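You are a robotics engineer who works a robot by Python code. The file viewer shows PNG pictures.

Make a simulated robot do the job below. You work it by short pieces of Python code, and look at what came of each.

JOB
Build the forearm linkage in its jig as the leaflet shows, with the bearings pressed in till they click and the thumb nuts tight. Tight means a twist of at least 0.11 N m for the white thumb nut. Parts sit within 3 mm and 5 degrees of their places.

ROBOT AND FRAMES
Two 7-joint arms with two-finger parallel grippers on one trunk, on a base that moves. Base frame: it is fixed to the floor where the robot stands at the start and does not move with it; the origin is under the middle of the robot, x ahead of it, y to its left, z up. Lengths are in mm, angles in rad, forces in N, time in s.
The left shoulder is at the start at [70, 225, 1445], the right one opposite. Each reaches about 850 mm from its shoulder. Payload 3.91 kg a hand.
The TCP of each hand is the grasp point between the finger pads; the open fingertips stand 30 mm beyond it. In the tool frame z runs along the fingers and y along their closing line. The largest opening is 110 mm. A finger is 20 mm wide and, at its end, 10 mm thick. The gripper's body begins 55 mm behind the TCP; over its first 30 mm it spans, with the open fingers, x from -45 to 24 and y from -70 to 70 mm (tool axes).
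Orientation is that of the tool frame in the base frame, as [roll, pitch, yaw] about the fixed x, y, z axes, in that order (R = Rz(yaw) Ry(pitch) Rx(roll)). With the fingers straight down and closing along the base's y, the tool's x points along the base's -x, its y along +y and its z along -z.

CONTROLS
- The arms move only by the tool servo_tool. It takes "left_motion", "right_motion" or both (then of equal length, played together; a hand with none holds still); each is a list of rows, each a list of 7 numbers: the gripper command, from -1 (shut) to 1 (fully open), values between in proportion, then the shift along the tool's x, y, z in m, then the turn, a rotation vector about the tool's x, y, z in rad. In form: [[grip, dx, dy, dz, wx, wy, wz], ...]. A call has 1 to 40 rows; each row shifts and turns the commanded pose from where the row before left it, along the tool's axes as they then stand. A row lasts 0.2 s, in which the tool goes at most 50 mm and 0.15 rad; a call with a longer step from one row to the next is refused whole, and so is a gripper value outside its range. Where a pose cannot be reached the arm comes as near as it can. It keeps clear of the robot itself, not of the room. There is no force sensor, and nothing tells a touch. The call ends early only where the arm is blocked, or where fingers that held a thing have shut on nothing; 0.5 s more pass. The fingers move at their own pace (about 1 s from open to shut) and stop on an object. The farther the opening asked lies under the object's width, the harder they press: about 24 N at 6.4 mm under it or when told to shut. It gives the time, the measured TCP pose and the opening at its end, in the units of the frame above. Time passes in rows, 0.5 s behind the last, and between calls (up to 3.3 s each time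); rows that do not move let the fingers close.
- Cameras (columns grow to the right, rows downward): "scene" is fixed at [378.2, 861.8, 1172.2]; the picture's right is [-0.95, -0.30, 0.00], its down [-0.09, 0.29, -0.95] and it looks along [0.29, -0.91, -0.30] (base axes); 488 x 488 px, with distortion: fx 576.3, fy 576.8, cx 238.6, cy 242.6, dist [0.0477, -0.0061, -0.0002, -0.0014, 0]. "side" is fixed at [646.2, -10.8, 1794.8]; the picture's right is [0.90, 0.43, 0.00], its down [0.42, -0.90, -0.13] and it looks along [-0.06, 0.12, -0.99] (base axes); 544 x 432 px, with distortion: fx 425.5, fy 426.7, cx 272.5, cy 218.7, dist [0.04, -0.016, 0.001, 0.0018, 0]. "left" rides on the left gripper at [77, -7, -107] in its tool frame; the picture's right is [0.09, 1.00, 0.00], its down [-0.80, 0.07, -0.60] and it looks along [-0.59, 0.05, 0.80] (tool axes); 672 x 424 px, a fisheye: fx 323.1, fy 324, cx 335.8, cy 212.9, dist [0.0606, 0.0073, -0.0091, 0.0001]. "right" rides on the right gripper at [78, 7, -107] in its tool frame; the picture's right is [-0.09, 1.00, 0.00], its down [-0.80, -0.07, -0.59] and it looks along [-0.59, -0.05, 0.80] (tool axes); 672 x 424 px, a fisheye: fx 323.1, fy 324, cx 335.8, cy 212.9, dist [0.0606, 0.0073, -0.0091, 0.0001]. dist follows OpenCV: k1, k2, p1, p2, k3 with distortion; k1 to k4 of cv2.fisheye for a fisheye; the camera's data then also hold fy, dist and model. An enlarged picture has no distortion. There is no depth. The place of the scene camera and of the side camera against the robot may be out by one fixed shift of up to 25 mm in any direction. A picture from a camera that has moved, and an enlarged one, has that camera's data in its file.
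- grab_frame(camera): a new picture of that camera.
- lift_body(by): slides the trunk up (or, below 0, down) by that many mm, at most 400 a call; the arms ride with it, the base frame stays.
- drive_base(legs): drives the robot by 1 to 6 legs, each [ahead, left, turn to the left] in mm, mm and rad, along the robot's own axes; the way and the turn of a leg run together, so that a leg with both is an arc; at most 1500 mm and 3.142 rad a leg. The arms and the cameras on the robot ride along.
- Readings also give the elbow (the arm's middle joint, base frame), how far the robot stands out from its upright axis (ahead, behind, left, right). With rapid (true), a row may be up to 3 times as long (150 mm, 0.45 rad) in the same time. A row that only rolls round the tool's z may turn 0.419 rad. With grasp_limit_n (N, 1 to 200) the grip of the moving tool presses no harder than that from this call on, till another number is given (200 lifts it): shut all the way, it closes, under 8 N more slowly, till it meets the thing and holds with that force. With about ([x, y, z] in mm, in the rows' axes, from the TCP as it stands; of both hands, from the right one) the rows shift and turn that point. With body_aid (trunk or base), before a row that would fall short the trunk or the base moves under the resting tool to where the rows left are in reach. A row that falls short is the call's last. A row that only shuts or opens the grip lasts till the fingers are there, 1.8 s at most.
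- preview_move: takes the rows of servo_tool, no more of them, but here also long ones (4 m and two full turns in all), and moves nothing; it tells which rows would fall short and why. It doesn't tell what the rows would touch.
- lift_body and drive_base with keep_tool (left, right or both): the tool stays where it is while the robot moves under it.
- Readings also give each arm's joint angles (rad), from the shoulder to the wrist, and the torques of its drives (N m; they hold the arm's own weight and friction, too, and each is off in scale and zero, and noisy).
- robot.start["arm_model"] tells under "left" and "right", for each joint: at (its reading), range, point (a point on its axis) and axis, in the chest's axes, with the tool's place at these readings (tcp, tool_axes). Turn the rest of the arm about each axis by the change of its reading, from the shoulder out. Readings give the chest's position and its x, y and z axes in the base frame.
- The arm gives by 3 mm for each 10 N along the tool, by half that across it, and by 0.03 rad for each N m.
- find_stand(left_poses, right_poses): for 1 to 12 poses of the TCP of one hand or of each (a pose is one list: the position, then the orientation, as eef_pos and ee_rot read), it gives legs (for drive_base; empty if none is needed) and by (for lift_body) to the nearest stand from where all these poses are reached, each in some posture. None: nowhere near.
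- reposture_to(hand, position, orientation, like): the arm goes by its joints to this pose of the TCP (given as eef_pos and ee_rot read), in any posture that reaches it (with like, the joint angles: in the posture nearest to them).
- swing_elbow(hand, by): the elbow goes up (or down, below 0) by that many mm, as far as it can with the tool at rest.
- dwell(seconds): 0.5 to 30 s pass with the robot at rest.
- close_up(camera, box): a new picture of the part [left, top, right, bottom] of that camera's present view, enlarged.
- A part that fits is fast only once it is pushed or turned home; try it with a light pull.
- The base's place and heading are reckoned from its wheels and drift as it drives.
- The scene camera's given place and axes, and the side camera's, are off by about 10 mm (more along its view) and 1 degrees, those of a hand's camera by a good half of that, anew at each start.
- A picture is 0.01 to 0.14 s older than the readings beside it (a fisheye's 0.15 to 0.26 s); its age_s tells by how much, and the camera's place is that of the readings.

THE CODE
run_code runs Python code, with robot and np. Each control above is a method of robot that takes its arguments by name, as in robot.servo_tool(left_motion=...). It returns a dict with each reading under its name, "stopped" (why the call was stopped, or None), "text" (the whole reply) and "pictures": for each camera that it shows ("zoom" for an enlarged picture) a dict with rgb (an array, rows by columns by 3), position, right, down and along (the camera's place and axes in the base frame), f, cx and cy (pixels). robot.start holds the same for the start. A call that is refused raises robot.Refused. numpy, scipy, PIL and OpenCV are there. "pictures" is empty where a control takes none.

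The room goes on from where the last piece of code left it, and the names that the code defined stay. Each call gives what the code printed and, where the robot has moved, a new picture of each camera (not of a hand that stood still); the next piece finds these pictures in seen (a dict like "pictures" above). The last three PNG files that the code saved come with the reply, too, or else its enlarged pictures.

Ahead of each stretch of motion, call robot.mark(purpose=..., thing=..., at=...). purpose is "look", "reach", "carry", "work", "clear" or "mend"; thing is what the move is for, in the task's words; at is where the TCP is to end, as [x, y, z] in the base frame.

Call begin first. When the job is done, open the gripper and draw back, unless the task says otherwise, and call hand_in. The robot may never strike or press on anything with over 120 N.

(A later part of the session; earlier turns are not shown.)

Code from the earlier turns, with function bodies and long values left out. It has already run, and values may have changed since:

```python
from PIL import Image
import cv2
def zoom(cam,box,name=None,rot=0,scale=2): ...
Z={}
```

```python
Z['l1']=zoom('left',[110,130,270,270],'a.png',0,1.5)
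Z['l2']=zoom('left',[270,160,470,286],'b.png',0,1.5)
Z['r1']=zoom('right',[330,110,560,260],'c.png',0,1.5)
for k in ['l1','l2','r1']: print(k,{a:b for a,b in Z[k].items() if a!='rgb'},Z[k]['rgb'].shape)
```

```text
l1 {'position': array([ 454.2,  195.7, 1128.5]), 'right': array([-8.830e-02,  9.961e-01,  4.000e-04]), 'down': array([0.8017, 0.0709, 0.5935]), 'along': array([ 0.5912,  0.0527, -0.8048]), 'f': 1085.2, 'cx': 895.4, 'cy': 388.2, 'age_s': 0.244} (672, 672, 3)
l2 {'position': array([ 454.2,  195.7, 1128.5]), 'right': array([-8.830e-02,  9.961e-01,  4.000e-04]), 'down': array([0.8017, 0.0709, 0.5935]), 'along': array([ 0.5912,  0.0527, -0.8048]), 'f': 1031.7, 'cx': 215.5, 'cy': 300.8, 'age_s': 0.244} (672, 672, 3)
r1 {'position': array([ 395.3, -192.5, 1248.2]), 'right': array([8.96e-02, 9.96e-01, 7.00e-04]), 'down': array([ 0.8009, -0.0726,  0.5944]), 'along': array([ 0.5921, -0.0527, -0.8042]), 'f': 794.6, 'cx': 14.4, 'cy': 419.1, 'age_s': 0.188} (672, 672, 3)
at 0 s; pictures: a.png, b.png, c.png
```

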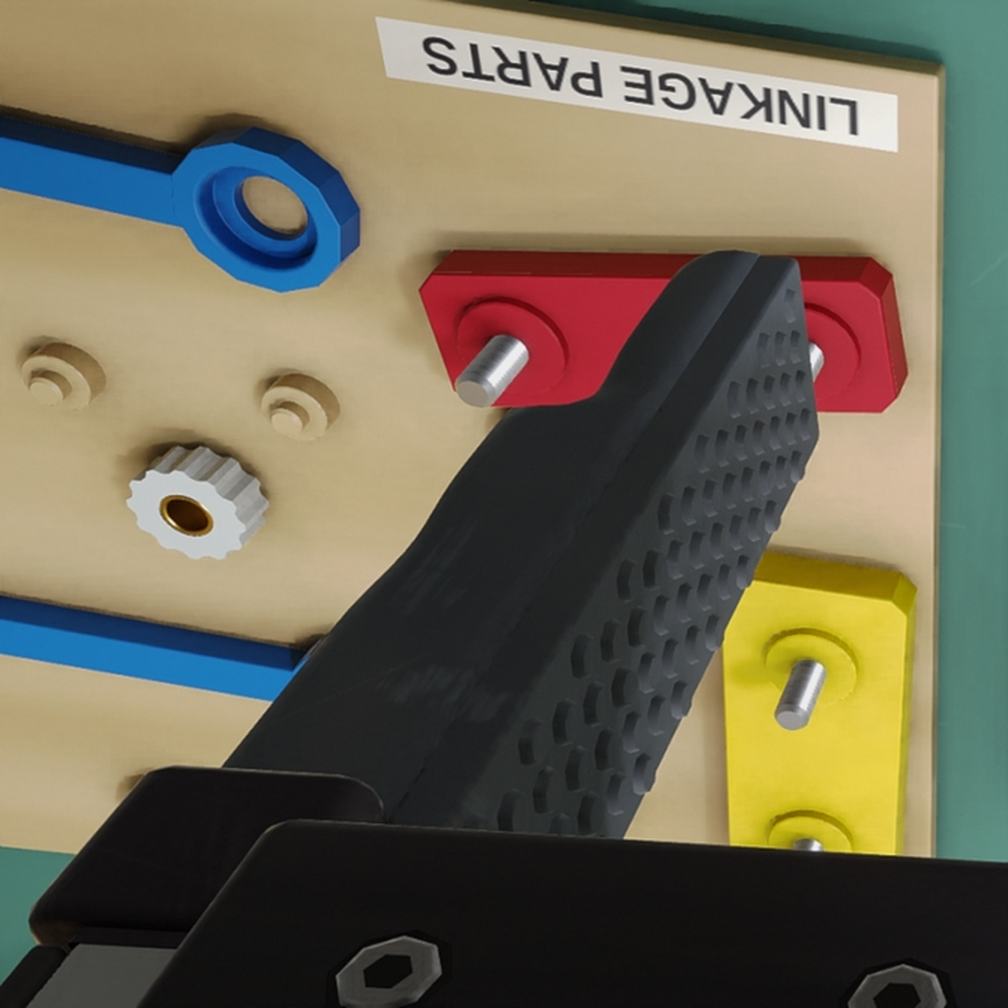

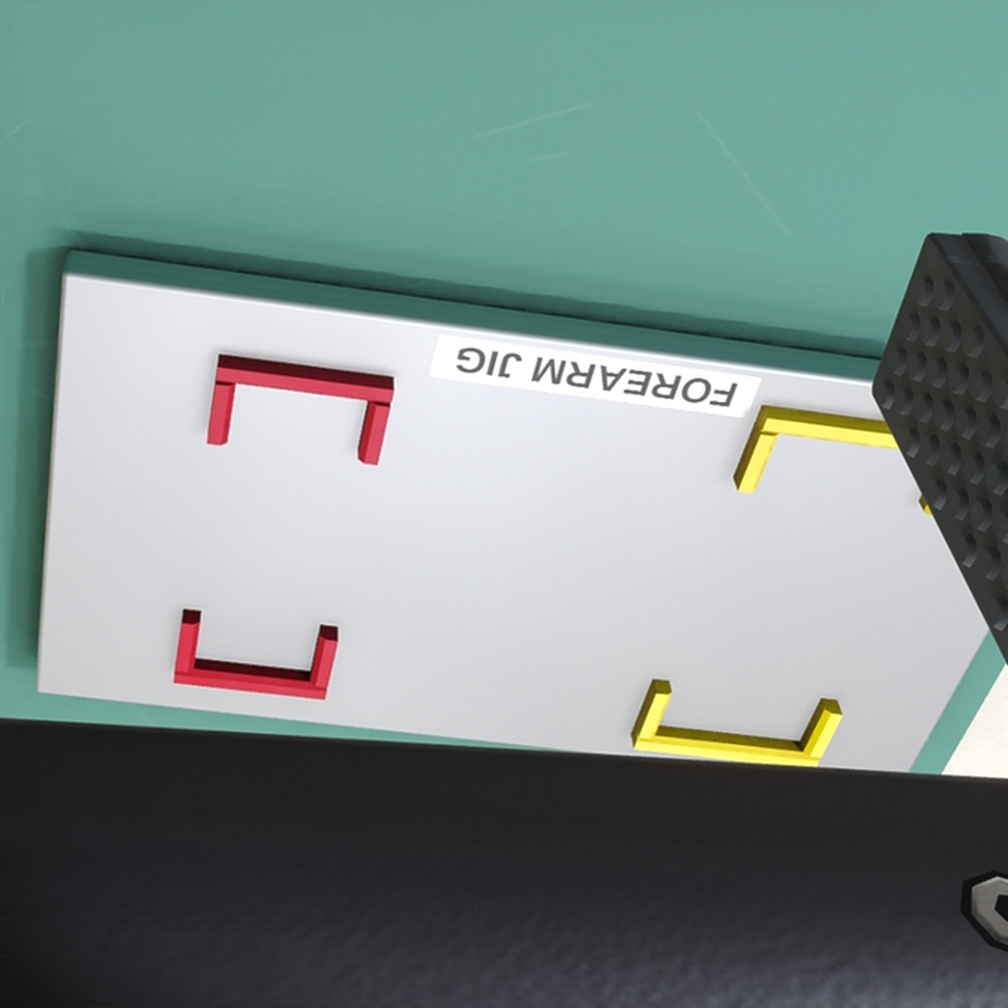

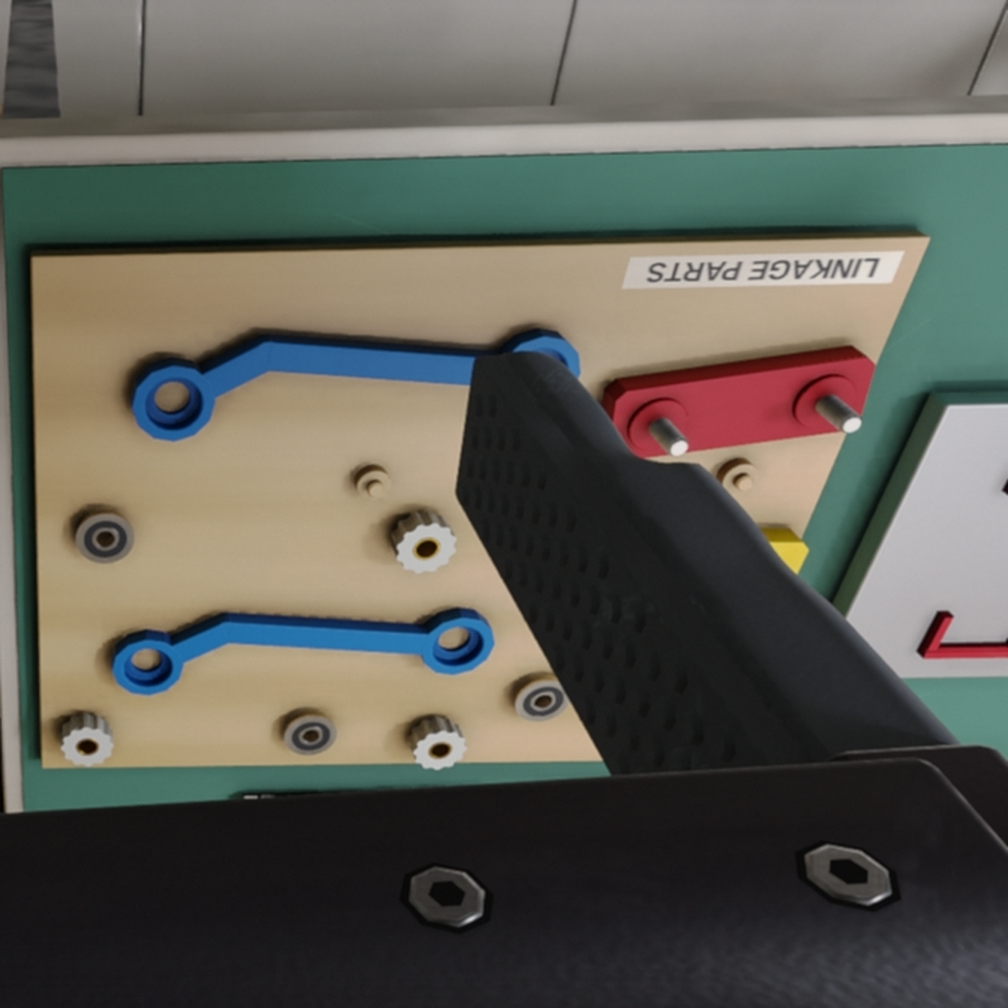

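```python
Z['c1']=zoom('scene',[115,240,205,320])
Z['c2']=zoom('scene',[180,235,270,320])
Z['c3']=zoom('scene',[215,220,305,305])
Z['c4']=zoom('scene',[100,280,220,400],'a.png')
Z['c5']=zoom('scene',[0,300,150,450],'b.png')
Z['c6']=zoom('scene',[230,130,330,230],'c.png')
for k in ['c1','c2','c3','c4','c5','c6']: print(k,Z[k]['f'],Z[k]['cx'],Z[k]['cy'],Z[k]['rgb'].shape)
```

```text
c1 3134.9 670.3 40.9 (488, 488, 3)
c2 3126.3 317.5 55.0 (488, 488, 3)
c3 3123.4 127.9 136.1 (488, 488, 3)
c4 2350.7 563.2 -151.6 (488, 488, 3)
c5 1888.5 774.9 -186.3 (488, 488, 3)
c6 2813.5 42.0 548.6 (488, 488, 3)
at 0 s; pictures: a.png, b.png, c.png
```

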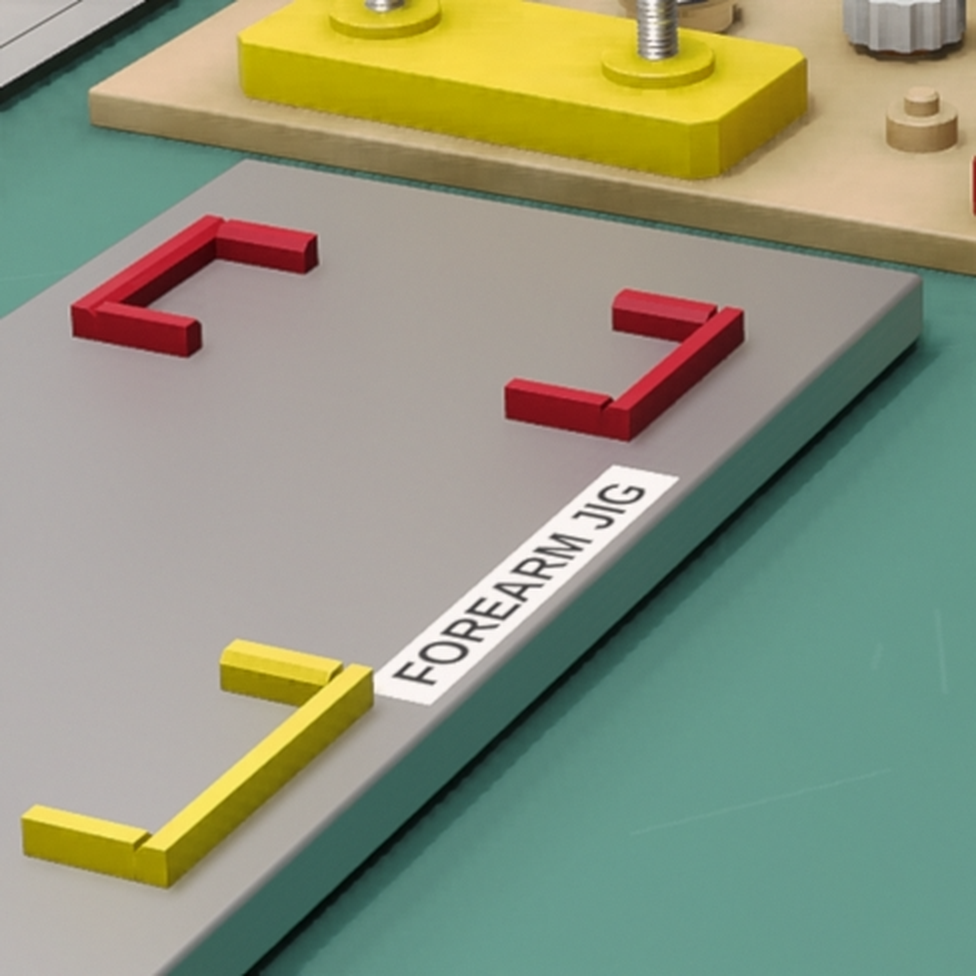

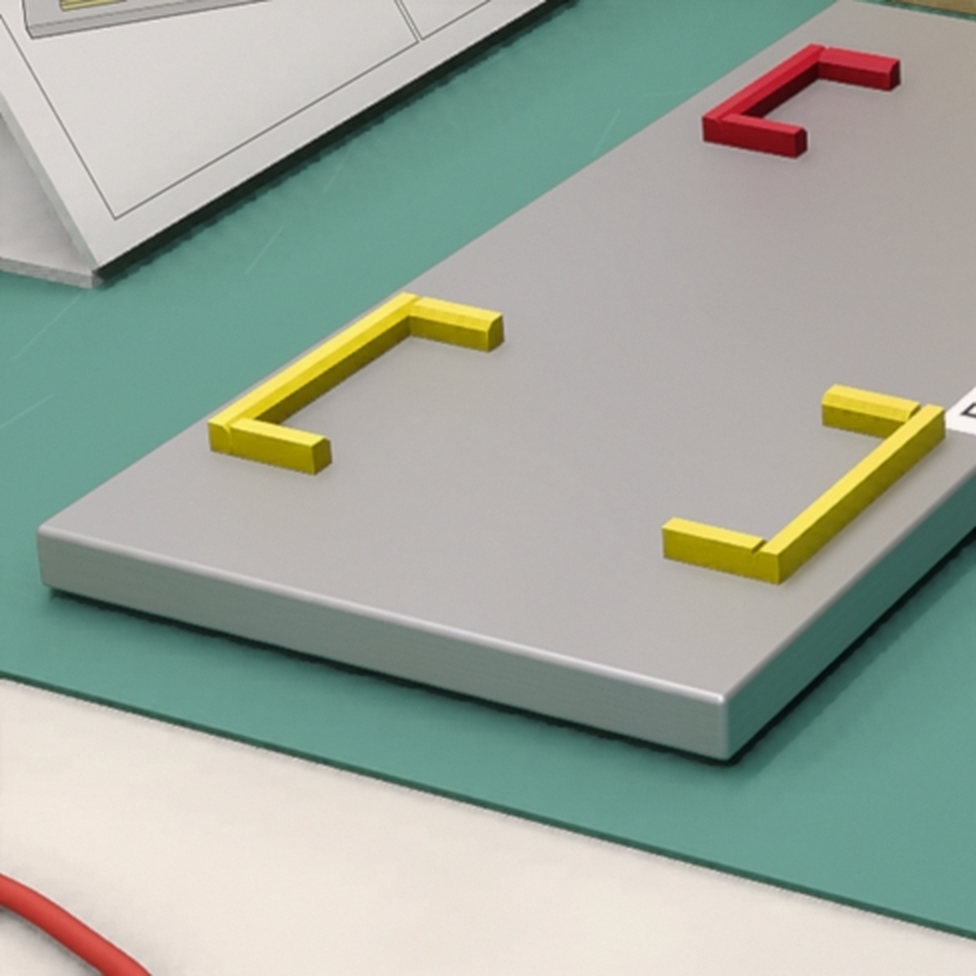

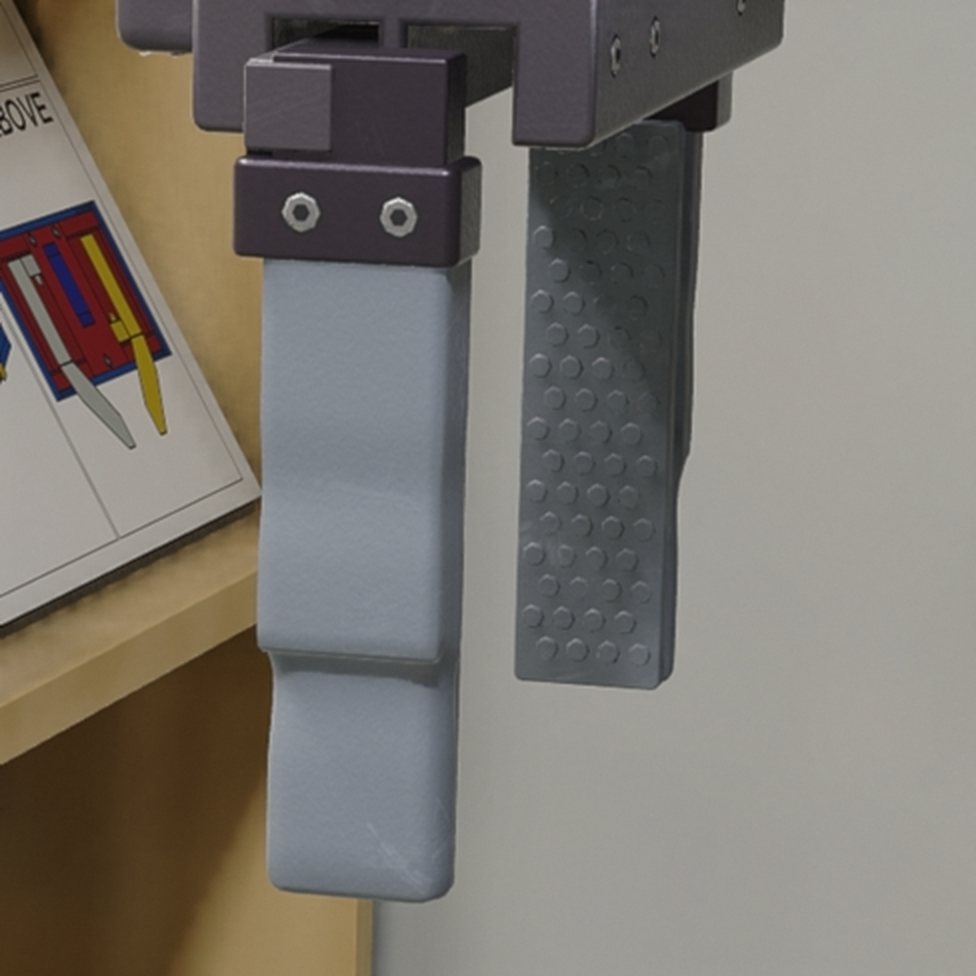

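```python
from scipy.spatial.transform import Rotation as Rot
from scipy.optimize import least_squares
np.set_printoptions(precision=3,suppress=True,linewidth=160)
def Rm(rpy): return Rot.from_euler('xyz',rpy).as_matrix()
S=robot.start
for h in ['left','right']:
    p=S['pictures'][h]; R=Rm(S[h+'_ee_rot']); t=np.array(S[h+'_eef_pos'])
    print(h,S[h+'_eef_pos'],S[h+'_ee_rot'],R.T@(p['position']-t),R.T@p['right'],R.T@p['down'],R.T@p['along'])
g=robot.grab_frame(camera='right'); print(g.keys(),g['text'],g['pictures']['right']['position'])
OBS=[]
def ob(k,sc,d,sig=1.0):
    for n,(u,v) in d.items(): OBS.append((k,n,(u+.5)/sc-.5,(v+.5)/sc-.5,sig))
ob('s1',2,dict(Rs1=(295,245),Rs2=(195,503),Ys1=(634,445),Ys2=(873,592),N1=(401,623),B1=(597,703),B2=(742,855),P1=(403,396),P2=(297,587),P3=(190,779),bc1=(122,50),lab1=(123,87),lab2=(168,111)))
ob('s4',2,dict(N1=(983,121),N2=(835,409),P2=(889,87),P3=(791,264),P4=(692,441),L1a=(630,149),L1b=(380,668),bc2=(74,744),Rs2=(795,11)))
ob('s5',2,dict(N2=(265,185),B2=(726,109),N3=(731,324),B3=(591,535),L2a=(513,207),L2b=(270,738)))
ob('s6',2,dict(B4=(224,337),B3=(891,191),L2b=(542,414),N4=(657,633),bc3=(709,768)))
ob('c1',2,dict(Ys2=(347,380),Ys1=(713,441),B2=(529,406),B3=(724,203),N3=(529,267)))
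ob('c2',2,dict(N4=(280,40),L2b=(436,124),L2a=(150,358),B4=(828,151),N2=(525,334),N1=(340,491),Rs1=(566,557),Rs2=(670,413),P1=(362,637),P2=(497,526),P3=(620,423),P4=(731,331),bc1=(903,912),lab1=(889,879),lab2=(805,865)))
ob('c3',2,dict(B4=(448,313),L1b=(735,379),L1a=(520,637),N2=(146,496),Rs2=(291,575),Rs1=(187,719),P4=(351,495),lab3=(728,791),lab4=(655,780)))
ob('l1',1.5,dict(Rs2=(475,391),Ys1=(792,718),N2=(186,515),P3=(44,391),P2=(286,420),L1a=(256,218),lab1=(898,95),lab2=(898,152),lab3=(375,17),lab4=(387,78),bc1=(940,75)))
ob('r1',1.5,dict(Rs2=(679,447),Rs1=(852,424),N2=(426,548),N3=(440,749),N4=(87,746),B4=(105,539),B3=(310,735),B2=(542,701),L1b=(172,404),L2b=(146,666),L2a=(457,646),P4=(375,489),P1=(744,482),bc1=(929,237),bc2=(31,256),bc3=(42,768),lab1=(904,251),lab2=(890,283),lab3=(630,257),lab4=(622,289)))
# jig
ob('s2',2,dict(jl1=(308,153),jl2=(355,178),jr1=(348,213),jr2=(249,385),jr3=(793,457),jr4=(697,630),jy4=(1018,98)))
ob('s3',2,dict(jl1=(37,750),jl2=(84,776),jl3=(214,432),jl4=(260,457),jy1=(377,217),jy2=(254,430),jy3=(867,480),jy4=(748,696),jr1=(78,810)))
ob('c4',2,dict(jl1=(679,478),jl2=(615,465),jl3=(430,704),jr1=(630,409),jr2=(744,310),jr3=(72,306),jr4=(208,215),jy1=(167,851),jy2=(374,669),bc4=(89,91)))
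ob('c5',2,dict(jy1=(779,554),jy2=(944,408),jy3=(209,424),jy4=(402,293),jr3=(703,117),jr4=(812,44)))
ob('l2',1.5,dict(jl1=(438,336),jl2=(429,376),jl3=(761,378),jl4=(741,417),jr2=(217,367),jr1=(394,390),jr3=(325,699),jr4=(174,683),jy2=(764,419),jy4=(635,749)))
CAMOF={'s':'side','c':'scene','l':'left','r':'right'}
CAL={c:np.zeros(6) for c in CAMOF.values()}
def campose(v,cam,cal=None):
    c=(cal or CAL)[cam]
    R=np.stack([v['right'],v['down'],v['along']],1); U,_,Vt=np.linalg.svd(R); R=U@Vt
    return v['position']+R@c[:3], R@Rot.from_rotvec(c[3:]).as_matrix()
def proj(v,cam,P,cal=None):
    t,R=campose(v,cam,cal); q=(np.asarray(P,float)-t)@R
    return np.stack([v['f']*q[...,0]/q[...,2]+v['cx'],v['f']*q[...,1]/q[...,2]+v['cy']],-1)
def ray(v,cam,u,w):
    t,R=campose(v,cam); d=R@np.array([(u-v['cx'])/v['f'],(w-v['cy'])/v['f'],1]); return t,d/np.linalg.norm(d)
def tri(rays):
    A=sum(np.eye(3)-np.outer(d,d) for t,d in rays); b=sum((np.eye(3)-np.outer(d,d))@t for t,d in rays); return np.linalg.solve(A,b)
names=sorted({o[1] for o in OBS if len({p[0][0] for p in OBS if p[1]==o[1]})>1})
PT={n:tri([ray(Z[o[0]],CAMOF[o[0][0]],o[2],o[3]) for o in OBS if o[1]==n]) for n in names}
LEVEL=[['Rs1','Rs2','Ys1','Ys2'],['N1','N2','N3','N4'],['B2','B3','B4'],['P1','P2','P3','P4'],['L1a','L1b','L2a','L2b'],['jl1','jl2','jl3','jl4'],['jr1','jr2','jr3','jr4','jy1','jy2','jy3','jy4'],['lab1','lab2','lab3','lab4']]
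cams=list(CAL)
def res(x):
    cal={c:x[6*i:6*i+6] for i,c in enumerate(cams)}; P={n:x[24+3*i:27+3*i] for i,n in enumerate(names)}
    r=[]
    for k,n,u,v,s in OBS:
        if n in P: r+=list((proj(Z[k],CAMOF[k[0]],P[n],cal)-[u,v])/s)
    for c in cams:
        sp,sr=(18,.015) if c in('side','scene') else (3.5,.007)
        r+=list(cal[c][:3]/sp)+list(cal[c][3:]/sr)
    for g in LEVEL:
        z=np.array([P[n][2] for n in g]); r+=list((z-z.mean())/.15)
    return np.array(r)
x0=np.r_[np.zeros(24),np.concatenate([PT[n] for n in names])]
sol=least_squares(res,x0,x_scale='jac'); x=sol.x
for i,c in enumerate(cams): CAL[c]=x[6*i:6*i+6]; print(c,CAL[c])
for i,n in enumerate(names): PT[n]=x[24+3*i:27+3*i]; print(n,PT[n])
oo=[o for o in OBS if o[1] in PT]; rr=sol.fun[:2*len(oo)].reshape(-1,2); print(np.sqrt((rr**2).mean()))
for o,e in zip(oo,rr):
    if np.abs(e).max()>1.2: print(o[:2],e)
```

```text
left [532.4, 203.7, 1020.6] [-3.141, -0.003, -3.14] [  78.536   -7.939 -107.66 ] [ 0.087  0.996 -0.001] [-0.8    0.069 -0.596] [-0.594  0.052  0.803]
right [470.6, -199.7, 1141.4] [-3.141, -0.002, 3.14] [  75.525    7.017 -106.653] [-0.088  0.996 -0.001] [-0.8   -0.072 -0.596] [-0.594 -0.051  0.803]
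dict_keys(['stopped', 'text', 'taken', 'pictures']) taken [ 395.3 -192.5 1248.2]
side [ -0.883 -21.109 -29.004  -0.016   0.002   0.003]
scene [-23.374  41.809 -42.033   0.017   0.015  -0.007]
left [-16.764  -9.919  13.12   -0.027   0.079   0.01 ]
right [ 13.822   7.691 -14.56    0.011  -0.041   0.005]
B2 [795.69   20.263 797.904]
B3 [807.998 -93.804 797.871]
B4 [ 680.066 -190.008  797.913]
L1a [618.901   1.675 801.423]
L1b [ 615.961 -156.673  801.211]
L2a [755.394 -25.651 801.142]
L2b [ 754.23  -174.388  801.126]
N1 [698.723  36.091 804.089]
N2 [694.687 -38.183 803.913]
N3 [817.748 -29.569 804.085]
N4 [ 798.784 -207.731  804.082]
P1 [677.039  87.248 801.268]
P2 [671.176  15.362 801.094]
P3 [666.324 -34.431 801.52 ]
P4 [664.805 -70.056 801.219]
Rs1 [638.616 107.678 825.751]
Rs2 [642.001  45.76  825.672]
Ys1 [728.146 101.293 825.554]
Ys2 [794.394  89.097 825.572]
bc1 [580.079 137.318 791.437]
bc2 [ 550.46  -209.388  791.958]
bc3 [ 825.093 -233.198  790.561]
jl1 [659.822 256.666 797.567]
jl2 [671.742 256.015 797.615]
jl3 [666.008 341.076 797.678]
jl4 [677.736 339.705 797.647]
jr1 [672.974 246.685 803.805]
jr2 [669.396 202.24  803.802]
jr3 [783.205 240.159 803.977]
jr4 [779.56  196.055 803.961]
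jy1 [678.581 400.32  803.92 ]
jy2 [674.222 343.199 803.824]
jy3 [801.915 390.454 803.871]
jy4 [797.593 335.588 804.115]
lab1 [584.321 129.162 792.853]
lab2 [596.682 128.396 792.824]
lab3 [577.984  31.969 793.069]
lab4 [589.858  31.309 793.087]
8.101775361087146
('s1', 'Rs1') [ 4.302 -1.616]
('s1', 'Rs2') [ 6.072 -9.408]
('s1', 'Ys1') [ 0.797 -9.871]
('s1', 'P1') [ 2.383 -1.154]
('s1', 'P2') [-17.609  33.347]
('s1', 'P3') [-16.767  27.838]
('s1', 'bc1') [ 5.403 -1.47 ]
('s1', 'lab1') [ 5.723 -1.949]
('s1', 'lab2') [ 5.266 -2.051]
('s4', 'N2') [  8.744 -17.346]
('s4', 'P2') [-16.347  30.796]
('s4', 'P3') [-15.533  25.103]
('s4', 'P4') [ 2.564 -2.08 ]
('s4', 'L1a') [ 12.308 -18.699]
('s4', 'L1b') [ 2.564 -2.21 ]
('s4', 'bc2') [ 0.36  -3.212]
('s4', 'Rs2') [ 5.654 -8.762]
('s5', 'N2') [  8.349 -17.57 ]
('s5', 'N3') [-1.798 -0.455]
('s5', 'B3') [-1.279 -0.617]
('s6', 'B4') [ 2.548 -1.438]
('c1', 'Ys1') [0.717 4.618]
('c1', 'B2') [-1.502 -0.266]
('c1', 'B3') [-1.726 -0.84 ]
('c1', 'N3') [-1.469  0.269]
('c2', 'L2b') [-0.04  -1.654]
('c2', 'L2a') [-0.048 -1.429]
('c2', 'N2') [-7.074 10.064]
('c2', 'Rs2') [-1.076  4.149]
('c2', 'P2') [ 24.788 -19.508]
('c2', 'P3') [ 22.177 -15.584]
('c2', 'bc1') [-0.572 -2.76 ]
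('c2', 'lab1') [-0.728 -3.982]
('c2', 'lab2') [-0.315 -3.425]
('c3', 'L1b') [ 1.622 -0.378]
('c3', 'L1a') [-8.482  8.907]
('c3', 'N2') [-7.116 10.051]
('c3', 'Rs2') [-1.191  4.105]
('c3', 'lab3') [-10.285   3.468]
('c3', 'lab4') [-10.574   3.764]
('l1', 'Rs2') [-16.     1.79]
('l1', 'Ys1') [-8.269  6.266]
('l1', 'N2') [-37.328   2.749]
('l1', 'P3') [45.155  9.058]
('l1', 'P2') [56.322 12.859]
('l1', 'L1a') [-15.436  -4.321]
('l1', 'lab1') [ 0.866 -4.69 ]
('l1', 'lab2') [-0.176 -3.468]
('l1', 'lab3') [-6.016 -8.275]
('l1', 'lab4') [-6.77  -7.838]
('l1', 'bc1') [ 1.246 -4.331]
('r1', 'Rs2') [ 1.617 -2.51 ]
('r1', 'Rs1') [-3.353 -1.989]
('r1', 'N2') [10.52  -2.763]
('r1', 'N4') [-1.508 -0.768]
('r1', 'B4') [-2.991 -0.564]
('r1', 'L1b') [-2.912  1.251]
('r1', 'P4') [-2.367 -0.033]
('r1', 'P1') [-1.577 -0.577]
('r1', 'bc1') [-3.711  0.146]
('r1', 'bc2') [-3.456  1.649]
('r1', 'lab1') [-2.803  0.36 ]
('r1', 'lab2') [-1.297 -0.202]
('r1', 'lab3') [8.67  3.648]
('r1', 'lab4') [9.226 1.972]
('s2', 'jr2') [ 1.511 -0.186]
('s2', 'jr3') [-2.281 -5.718]
('s2', 'jr4') [-1.523 -6.381]
('s2', 'jy4') [-0.594 -3.438]
('s3', 'jy2') [1.705 0.84 ]
('s3', 'jy3') [-3.251 -0.016]
('s3', 'jy4') [-0.319 -3.937]
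('c4', 'jl1') [ 2.193 -0.564]
('c4', 'jl2') [1.792 0.06 ]
('c4', 'jl3') [1.42 1.31]
('c4', 'jr1') [ 1.342 -0.723]
('c4', 'jr2') [ 2.33  -0.881]
('c4', 'jr3') [-1.886  0.922]
('c4', 'jr4') [-1.685  1.519]
('c5', 'jy2') [ 1.286 -0.08 ]
('c5', 'jy3') [-2.637 -1.307]
('c5', 'jy4') [-3.934  1.269]
('c5', 'jr3') [-1.607  0.698]
('c5', 'jr4') [-1.316  1.125]
('l2', 'jl1') [2.341 0.691]
('l2', 'jr2') [0.493 1.339]
('l2', 'jr1') [1.343 1.71 ]
('l2', 'jr3') [-6.854  0.39 ]
('l2', 'jr4') [-7.498  1.343]
('l2', 'jy2') [1.323 0.889]
('l2', 'jy4') [-9.752 -3.212]
at 0 s; pictures: none, as the robot has not moved
```

```python
OBS=[(k,({'P3':'P4','P2':'P3'}.get(n,n) if k=='l1' else n),u,v,s) for k,n,u,v,s in OBS]
sol=least_squares(res,x0,x_scale='jac',loss='soft_l1'); x=sol.x
for i,c in enumerate(cams): CAL[c]=x[6*i:6*i+6]; print(c,CAL[c])
for i,n in enumerate(names): PT[n]=x[24+3*i:27+3*i]; print(n,PT[n])
oo=[o for o in OBS if o[1] in PT]; rr=sol.fun[:2*len(oo)].reshape(-1,2); print(np.sqrt((rr**2).mean()))
for o,e in zip(oo,rr):
    if np.abs(e).max()>1.0: print(o[:2],e)
```

```text
side [-3.426 -7.256  4.611 -0.007 -0.005 -0.004]
scene [-0.898 22.389 -8.017  0.013  0.003 -0.008]
left [-0.611  0.34  -1.189 -0.002  0.001  0.001]
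right [ 0.086  0.207  0.862 -0.004 -0.006 -0.001]
B2 [780.744  16.743 815.068]
B3 [793.14  -91.365 815.031]
B4 [ 671.726 -184.426  815.021]
L1a [611.152 -13.568 817.57 ]
L1b [ 610.469 -154.419  817.556]
L2a [742.797 -27.838 817.555]
L2b [ 742.567 -168.563  817.539]
N1 [687.974  30.844 821.371]
N2 [684.957 -49.088 821.376]
N3 [802.175 -30.229 821.374]
N4 [ 785.027 -199.241  821.369]
P1 [666.872  78.465 817.795]
P2 [663.325  28.372 817.778]
P3 [659.714 -21.643 817.788]
P4 [656.402 -71.815 817.758]
Rs1 [629.757  96.969 841.487]
Rs2 [633.926  34.765 841.46 ]
Ys1 [717.462  88.876 841.453]
Ys2 [779.428  81.781 841.457]
bc1 [572.661 124.985 807.565]
bc2 [ 549.869 -205.075  807.419]
bc3 [ 809.618 -222.927  808.76 ]
jl1 [649.325 240.653 814.592]
jl2 [660.807 239.904 814.622]
jl3 [654.647 320.852 814.629]
jl4 [666.228 319.247 814.631]
jr1 [662.206 231.067 820.174]
jr2 [659.114 188.309 820.161]
jr3 [768.739 223.699 820.147]
jr4 [765.642 181.179 820.193]
jy1 [666.388 377.412 820.14 ]
jy2 [662.582 322.791 820.144]
jy3 [785.082 369.25  820.111]
jy4 [781.154 315.089 820.176]
lab1 [576.922 116.806 808.501]
lab2 [589.011 115.955 808.498]
lab3 [570.324  16.44  808.475]
lab4 [582.192  15.72  808.502]
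0.378997459201545
('l1', 'Ys1') [-0.374  1.054]
('r1', 'L2b') [0.77  1.163]
('s3', 'jl4') [0.093 1.637]
at 0 s; pictures: none, as the robot has not moved
```

```python
def undist(p,u,v):
    K=np.array([[p['f'],0,p['cx']],[0,p.get('fy',p['f']),p['cy']],[0,0,1]]); a=np.array([[[u,v]]],float)
    if p.get('model')=='fisheye': q=cv2.fisheye.undistortPoints(a,K,np.array(p['dist']))
    else: q=cv2.undistortPoints(a,K,np.array(p.get('dist',np.zeros(5))))
    return q[0,0]
def rayraw(p,cam,u,v):
    t,R=campose(p,cam); q=undist(p,u,v); d=R@np.r_[q,1]; return t,d/np.linalg.norm(d)
def atz(r,z): t,d=r; return t+d*(z-t[2])/d[2]
P0=S['pictures']
print('stool',tri([rayraw(P0['right'],'right',253,85),rayraw(P0['scene'],'scene',315,366)]))
print('stool foot',atz(rayraw(P0['right'],'right',300,4),0))
print('table corner',atz(rayraw(P0['side'],'side',186,335),800),atz(rayraw(P0['side'],'side',372,0),800))
print('table feet',atz(rayraw(P0['left'],'left',215,28),0),atz(rayraw(P0['left'],'left',507,79),0))
print('leaflet foot',atz(rayraw(P0['side'],'side',335,361),803),atz(rayraw(P0['side'],'side',418,197),803))
print('base front',atz(rayraw(P0['side'],'side',190,230),250))
def pose(p,yawdeg): return [p[0],p[1],p[2],np.pi,0,np.pi+np.radians(yawdeg)]
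ps=[pose([785,-199,840],0),pose([802,-30,840],0),pose([672,-184,840],0),pose([632,60,840],-86),pose([600,-80,840],-90),pose([735,-90,840],-90),pose([755,344,875],0),pose([683,208,875],0),pose([745,270,920],-94),pose([600,-80,930],-90)]
f=robot.find_stand(left_poses=ps); print(f['text'])
AM=S['arm_model']
def fk(h,q):
    m=AM[h]; T=np.eye(4); pts=[];axs=[]
    for i in range(7):
        a=np.array(m['axis'][i]);a=a/np.linalg.norm(a); p=np.array(m['point'][i])
        pts.append(T[:3,:3]@p+T[:3,3]); axs.append(T[:3,:3]@a)
        R=Rot.from_rotvec(a*(q[i]-m['at'][i])).as_matrix(); Ti=np.eye(4); Ti[:3,:3]=R; Ti[:3,3]=p-R@p; T=T@Ti
    return T[:3,:3]@np.array(m['tcp'])+T[:3,3], T[:3,:3]@np.array(m['tool_axes']).T, np.array(pts), np.array(axs)
print(fk('left',np.zeros(7)))
```

```text
stool [ 577.964 -423.196  440.241]
stool foot [ 395.75 -325.21    0.  ]
table corner [ 518.328 -215.491  800.   ] [569.652 706.062 800.   ]
table feet [ 554.395 -201.421    0.   ] [621.892 845.356   0.   ]
leaflet foot [ 844.687 -121.412  803.   ] [867.223 299.176 803.   ]
base front [295.906   3.565 250.   ]
legs: [[225.0, -75.0, 0.0], [0.0, 0.0, -0.524]]
by: -200.0
(array([  67.444,  225.317, -849.649]), array([[-1.   , -0.   ,  0.004],
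       [-0.   ,  1.   , -0.001],
       [-0.004, -0.001, -1.   ]]), array([[  63.9  ,  155.8  ,    0.4  ],
       [  63.882,  225.8  ,    0.303],
       [  64.327,  225.749,  -89.691],
       [  85.173,  225.605, -299.566],
       [  66.359,  225.493, -584.598],
       [  66.672,  225.45 , -659.645],
       [  66.884,  225.434, -714.646]]), array([[ 0.   , -1.   ,  0.001],
       [ 1.   ,  0.   ,  0.004],
       [-0.004,  0.001,  1.   ],
       [ 0.   , -1.   ,  0.001],
       [ 1.   , -0.   ,  0.004],
       [ 0.   , -1.   ,  0.001],
       [-0.004,  0.001,  1.   ]]))
at 0 s; pictures: scene, side
```

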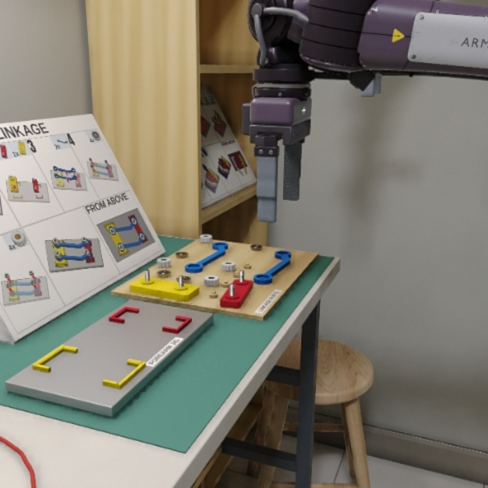

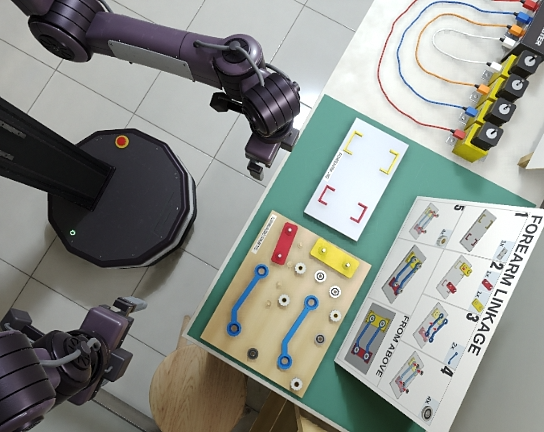

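```python
def Rz(a): return Rot.from_euler('z',a).as_matrix()
RD=np.diag([-1.,1,-1])
def Rdown(deg): return Rz(np.radians(deg))@RD
lim=np.array(AM['left']['range'])
def ikbest(pc,Rc,q0):
    mid=lim.mean(1); half=(lim[:,1]-lim[:,0])/2
    def f(q):
        p,R,_,_=fk('left',q)
        return np.r_[(p-pc)*.3,Rot.from_matrix(R@Rc.T).as_rotvec()*100,(((q-mid)/half)**4)[:6]]
    s=least_squares(f,np.clip(q0,lim[:,0]+.01,lim[:,1]-.01),bounds=(lim[:,0],lim[:,1]),max_nfev=60)
    return s.x,np.abs(s.fun[:6]).max()
tg=[('N4',[785,-199,840],0),('N4h',[785,-199,900],0),('B4',[672,-184,840],0),('red',[632,60,840],0),('redh',[632,60,920],0),('L1',[600,-80,840],0),('Yf',[755,344,875],0),('Yn',[693,348,900],0),('Rn',[683,208,875],0),('Rf',[745,204,875],0)]
q0=np.array(S['left_joint angles'])
import time
for bx,by,hd,dz in [(200,-30,-25,-120),(200,-30,-25,-200),(210,-20,-35,-100)]:
    print(bx,by,hd,dz); t0=time.time()
    Rb=Rz(np.radians(hd)); c=np.array([bx,by,1445+dz])+Rb@[6,0,0]
    for n,p,y in tg:
        q,e=ikbest(Rb.T@(np.array(p)-c),Rb.T@Rdown(y),q0)
        print('  ',n,q,round(e,2),'margin',np.minimum(q-lim[:,0],lim[:,1]-q)[:6].min().round(2),'elbow',(Rb@fk('left',q)[2][3]+c).round(0))
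    print(time.time()-t0)
```

```text
200 -30 -25 -120
   N4 [ 0.806 -0.023 -0.361  0.572 -0.856 -1.247  1.536] 0.0 margin 0.38 elbow [ 561.   35. 1132.]
   N4h [ 0.75  -0.069 -0.134  0.789 -1.002 -1.522  1.582] 0.01 margin 0.33 elbow [ 548.   31. 1121.]
   B4 [ 0.301 -0.085 -0.237  1.263 -0.781 -1.583  1.469] 0.01 margin 0.32 elbow [ 444.   72. 1047.]
   red [-0.281  0.058 -0.059  1.899  0.681 -1.632 -0.172] 0.0 margin 0.37 elbow [ 309.  186. 1032.]
   redh [-0.289  0.107 -0.006  2.125  0.364 -1.855  0.122] 0.01 margin 0.15 elbow [ 313.  201. 1033.]
   L1 [-0.131  0.092 -0.429  1.79   0.431 -1.643  0.443] 0.01 margin 0.36 elbow [ 349.  171. 1026.]
   Yf [ 0.123  0.181  0.843  1.485  0.18  -1.706 -0.599] 0.01 margin 0.3 elbow [ 433.  186. 1037.]
   Yn [-0.01   0.075  0.908  1.744  0.219 -1.805 -0.687] 0.01 margin 0.2 elbow [ 385.  175. 1027.]
   Rn [-0.177  0.032  0.433  1.87   0.576 -1.755 -0.555] 0.01 margin 0.25 elbow [ 336.  175. 1027.]
   Rf [ 0.011  0.08   0.47   1.679  0.386 -1.741 -0.417] 0.01 margin 0.27 elbow [ 393.  165. 1027.]
0.4580674171447754
200 -30 -25 -200
   N4 [ 0.72  -0.11  -0.049  0.876 -0.968 -1.632  1.513] 0.01 margin 0.29 elbow [ 537.   24. 1035.]
   N4h [ 0.642 -0.118 -0.314  1.171  0.374 -1.838  0.395] 0.01 margin 0.17 elbow [ 517.   25. 1020.]
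   B4 [ 0.286 -0.049 -0.482  1.528  0.368 -1.825  0.556] 0.01 margin 0.18 elbow [441.  80. 964.]
   red [-0.289  0.107 -0.006  2.125  0.364 -1.855  0.122] 0.01 margin 0.15 elbow [313. 201. 953.]
   redh [-0.246 -0.03   0.129  2.291  0.003 -2.007  0.301] 4.01 margin 0.0 elbow [308. 161. 949.]
   L1 [-0.102  0.115 -0.4    1.995  0.229 -1.867  0.627] 0.01 margin 0.14 elbow [360. 174. 946.]
   Yf [ 0.155  0.215  0.87   1.652  0.041 -1.918 -0.491] 0.01 margin 0.09 elbow [445. 192. 961.]
   Yn [ 0.063  0.102  0.978  1.894  0.001 -2.007 -0.546] 0.91 margin 0.0 elbow [407. 174. 950.]
   Rn [-0.142  0.04   0.52   2.061  0.264 -1.973 -0.319] 0.02 margin 0.03 elbow [346. 175. 946.]
   Rf [ 0.053  0.097  0.53   1.854  0.144 -1.956 -0.232] 0.02 margin 0.05 elbow [406. 166. 949.]
0.32601022720336914
210 -20 -35 -100
   N4 [ 0.596  0.113 -0.181  0.836 -0.913 -1.324  1.596] 0.0 margin 0.51 elbow [ 566.   44. 1110.]
   N4h [ 0.517 -0.012  0.064  1.088 -0.856 -1.627  1.416] 0.01 margin 0.38 elbow [ 532.   27. 1095.]
   B4 [ 0.172 -0.01  -0.112  1.385 -0.777 -1.558  1.499] 0.01 margin 0.39 elbow [ 453.   79. 1054.]
   red [-0.386 -0.082  0.129  1.934  0.831 -1.532 -0.37 ] 0.01 margin 0.32 elbow [ 308.  160. 1060.]
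   redh [-0.455  0.097  0.082  2.18   0.645 -1.775 -0.056] 0.01 margin 0.23 elbow [ 322.  214. 1068.]
   L1 [-0.265  0.084 -0.31   1.841  0.587 -1.567  0.345] 0.0 margin 0.44 elbow [ 359.  174. 1051.]
   Yf [ 0.037  0.138  1.086  1.523  0.289 -1.668 -0.767] 0.01 margin 0.34 elbow [ 448.  161. 1051.]
   Yn [-0.075  0.018  1.131  1.761  0.389 -1.76  -0.902] 0.01 margin 0.25 elbow [ 400.  151. 1046.]
   Rn [-0.249 -0.056  0.618  1.891  0.828 -1.701 -0.826] 0.01 margin 0.31 elbow [ 347.  153. 1050.]
   Rf [-0.089  0.032  0.652  1.724  0.634 -1.7   -0.667] 0.01 margin 0.31 elbow [ 401.  148. 1046.]
0.5497884750366211
at 0 s; pictures: none, as the robot has not moved
```

```python
print('wall foot',atz(rayraw(P0['right'],'right',193,5),0),atz(rayraw(P0['right'],'right',207,122),0))
print('wall foot scene',atz(rayraw(P0['scene'],'scene',365,452),0),atz(rayraw(P0['scene'],'scene',487,478),0))
print('shelf foot',atz(rayraw(P0['right'],'right',213,124),0),atz(rayraw(P0['right'],'right',322,122),0))
Z['l3']=zoom('left',[140,135,270,265],'a.png',0,1.5)
Z['l4']=zoom('left',[430,155,560,285],'b.png',0,1.5)
def show(v,name,sc=1.5,gamma=1.0,box=None):
    a=v['rgb'] if isinstance(v,dict) else v
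    if box is not None: a=a[box[1]:box[3],box[0]:box[2]]
    a=(255*(a/255.)**gamma).astype(np.uint8)
    Image.fromarray(a).resize((int(a.shape[1]*sc),int(a.shape[0]*sc)),Image.LANCZOS).save(name)
show(Z['l3'],'a.png',1.5,.55); show(Z['l4'],'b.png',1.5,.55)
```

```text
wall foot [ 326.511 -719.914    0.   ] [ 798.553 -781.128    0.   ]
wall foot scene [ 458.786 -734.495    0.   ] [ 106.62 -730.39    0.  ]
shelf foot [ 811.446 -756.715    0.   ] [ 859.994 -297.421    0.   ]
at 0 s; pictures: a.png, b.png
```

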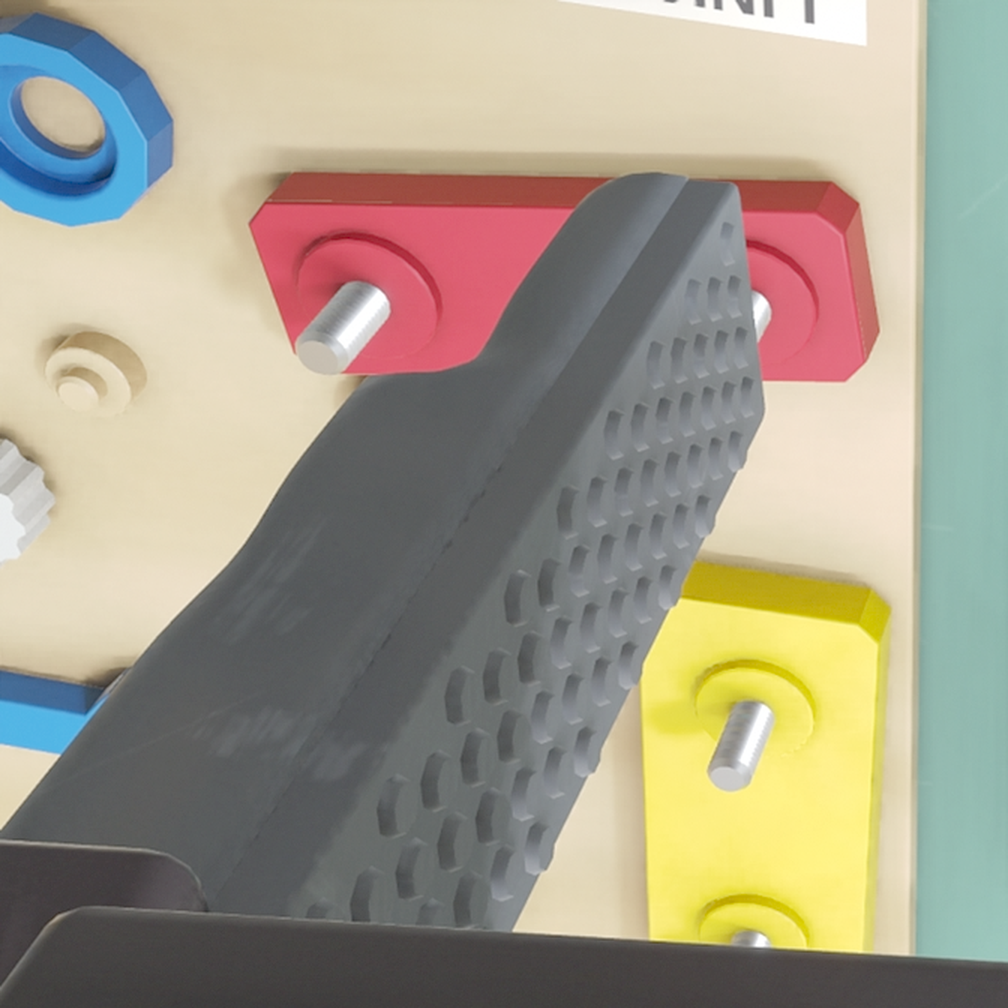

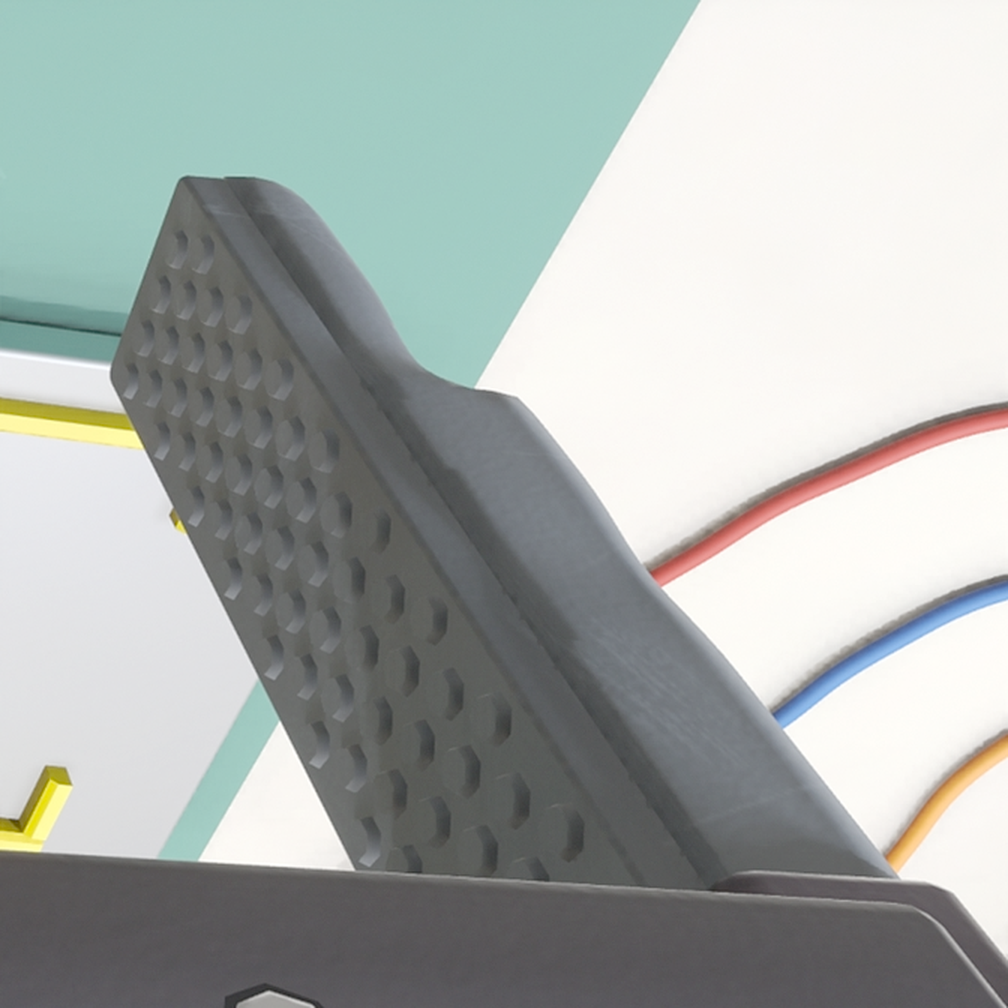

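```python
R0=Rm(S['left_ee_rot']); t0=np.array(S['left_eef_pos'])
for k,pts in [('l3',[[10,-55,30],[-10,-55,30]]),('l4',[[10,55,30],[-10,55,30]])]:
    print(k,(proj(Z[k],'left',np.array(pts)@R0.T+t0)+.5)*1.5-.5)
print('c6',(proj(Z['c6'],'scene',np.array([[10,-55,30],[-10,-55,30]])@R0.T+t0)+.5)*2-.5)
robot.mark(purpose='reach',thing='yellow block',at=[765,-40,920])
r=robot.drive_base(legs=[[198,28,-0.436]]); print(r['text'])
if not r['stopped']:
    r=robot.lift_body(by=-100); print(r['text'])
LAST=r
```

```text
l3 [[704.792 165.694]
 [736.387 405.043]]
l4 [[133.335 156.466]
 [ 62.098 364.161]]
c6 [[668.754 678.781]
 [522.995 668.371]]
t: 2.6
left_eef_pos: [759.8, -58.5, 1020.8]
left_ee_rot: [3.141, -0.002, 2.699]
left_finger_gap: 109.9
left_joint angles: [0.316, -0.084, 0.147, 1.445, -0.625, -1.785, 0.499]
left_joint torques: [13.01, -1.37, -0.64, 9.82, -0.18, -0.12, -0.04]
left_elbow: [444.6, 92.3, 1165.6]
right_eef_pos: [533.1, -396.8, 1140.3]
right_ee_rot: [3.14, -0.004, 2.699]
right_finger_gap: 110.3
right_joint angles: [1.754, 0.764, -1.937, 1.806, -1.307, 0.073, 2.599]
right_joint torques: [17.25, 0.16, 8.58, -0.04, 0.03, -0.01, -0.09]
right_elbow: [281.3, -518.8, 1478.9]
trunk travel left (down, up): [-940.0, 0.0]
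robot x, y, heading: [191.1, -14.6, -0.446]
stands out: [584.0, 265.0, 291.0, 496.0]
chest position: [197.4, -17.6, 1445.6]
chest axes: [[0.9035, -0.4286, -0.0048], [0.4286, 0.9035, 0.0006], [0.0041, -0.0026, 1.0]]
t: 4.4
left_eef_pos: [760.4, -57.2, 921.3]
left_ee_rot: [3.141, -0.002, 2.699]
left_finger_gap: 109.9
left_joint angles: [0.318, -0.082, 0.145, 1.445, -0.613, -1.784, 0.49]
left_joint torques: [13.64, -0.64, -1.31, 8.91, -0.05, 0.07, 0.1]
left_elbow: [443.8, 92.3, 1069.2]
right_eef_pos: [531.6, -396.3, 1042.4]
right_ee_rot: [3.14, -0.002, 2.699]
right_finger_gap: 110.3
right_joint angles: [1.754, 0.764, -1.936, 1.805, -1.307, 0.072, 2.597]
right_joint torques: [15.79, -0.85, 8.06, -0.92, 0.17, 0.01, -0.14]
right_elbow: [280.6, -518.7, 1379.7]
trunk travel left (down, up): [-840.0, 100.0]
robot x, y, heading: [191.1, -14.5, -0.446]
stands out: [583.0, 265.0, 291.0, 496.0]
chest position: [196.7, -17.2, 1345.8]
chest axes: [[0.9035, -0.4286, -0.004], [0.4286, 0.9035, 0.0006], [0.0033, -0.0022, 1.0]]
at 4 s; pictures: scene, right, left, side
```

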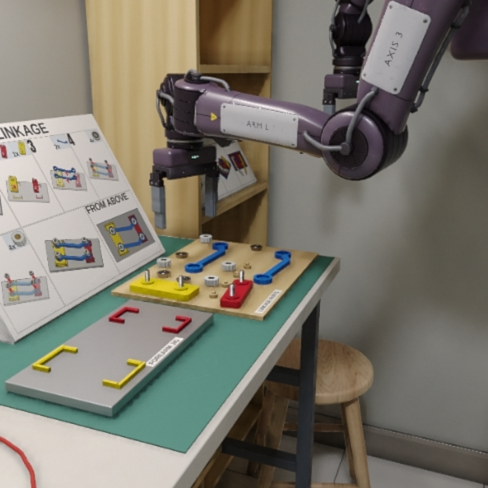

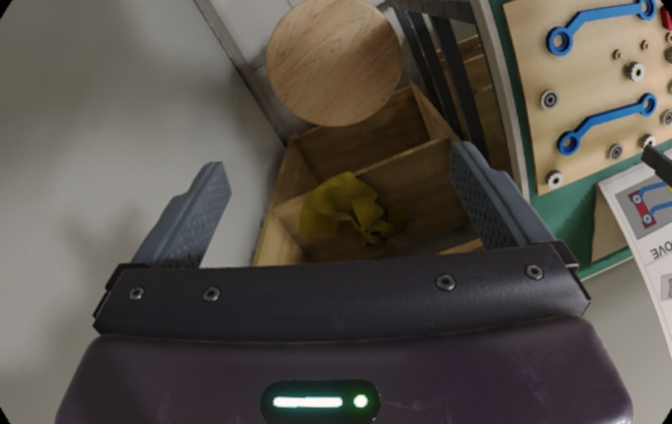

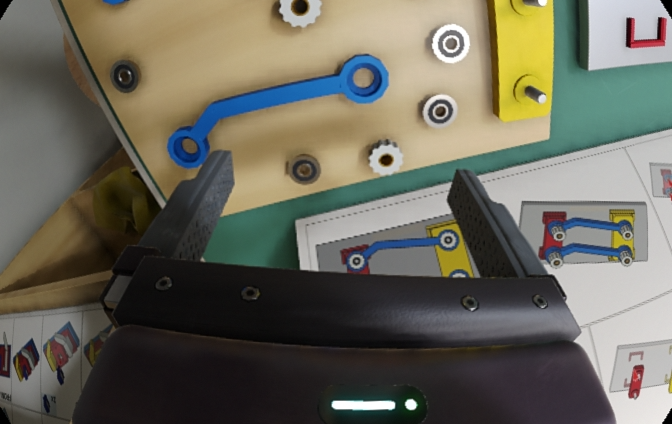

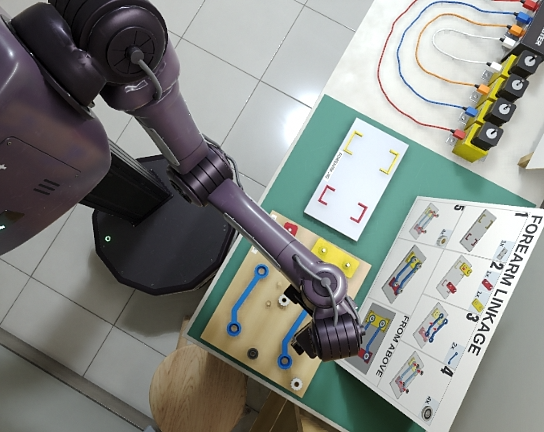

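```python
ST={0:dict(t=t0.copy(),R=R0.copy(),gap=109.9)}
for k in Z: Z[k]['st']=0; Z[k]['cam']=CAMOF[k[0]]
def newst(r):
    global CUR,LAST
    LAST=r; CUR=max(ST)+1; ST[CUR]=dict(t=np.array(r['left_eef_pos'],float),R=Rm(r['left_ee_rot']),gap=r['left_finger_gap'],q=np.array(r['left_joint angles']),tau=np.array(r['left_joint torques'])); return CUR
newst(LAST)
p=robot.grab_frame(camera='left')['pictures']['left']; R=ST[1]['R']; t=ST[1]['t']
print(R.T@(p['position']-t),R.T@p['right'],R.T@p['down'],R.T@p['along'])
def projraw(p,cam,P):
    t,R=campose(p,cam); q=(np.atleast_2d(np.asarray(P,float))-t)@R
    K=np.array([[p['f'],0,p['cx']],[0,p.get('fy',p['f']),p['cy']],[0,0,1]])
    if p.get('model')=='fisheye': u,_=cv2.fisheye.projectPoints(q[None],np.zeros(3),np.zeros(3),K,np.array(p['dist']))
    else: u,_=cv2.projectPoints(q,np.zeros(3),np.zeros(3),K,np.array(p['dist']))
    return u.reshape(-1,2)
def zz(cam,box,key=None):
    v=zoom(cam,box); v['st']=CUR; v['cam']=cam
    key=key or f"{dict(side='s',scene='c',left='l',right='r')[cam]}_{len(Z)}"; v['key']=key; Z[key]=v; return v
va=zz('left',[280,0,480,200]); vb=zz('left',[90,30,250,190]); vc=zz('left',[470,0,672,150]); vd=zz('scene',[140,140,240,240])
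show(va,'a.png');show(vc,'b.png');show(vd,'c.png',2,.7)
for v in (va,vb,vc,vd): print(v['key'],v['f'],v['cx'],v['cy'],v['along'])
```

```text
[  76.465   -7.635 -107.452] [0.087 0.996 0.001] [-0.8    0.071 -0.596] [-0.594  0.051  0.803]
l_17 888.4 183.5 707.5 [ 0.558 -0.207 -0.804]
l_18 900.1 915.9 708.2 [ 0.558 -0.207 -0.804]
l_19 346.6 -71.5 743.2 [ 0.558 -0.207 -0.804]
c_20 2818.0 481.1 500.5 [ 0.289 -0.909 -0.3  ]
at 4 s; pictures: a.png, b.png, c.png
```

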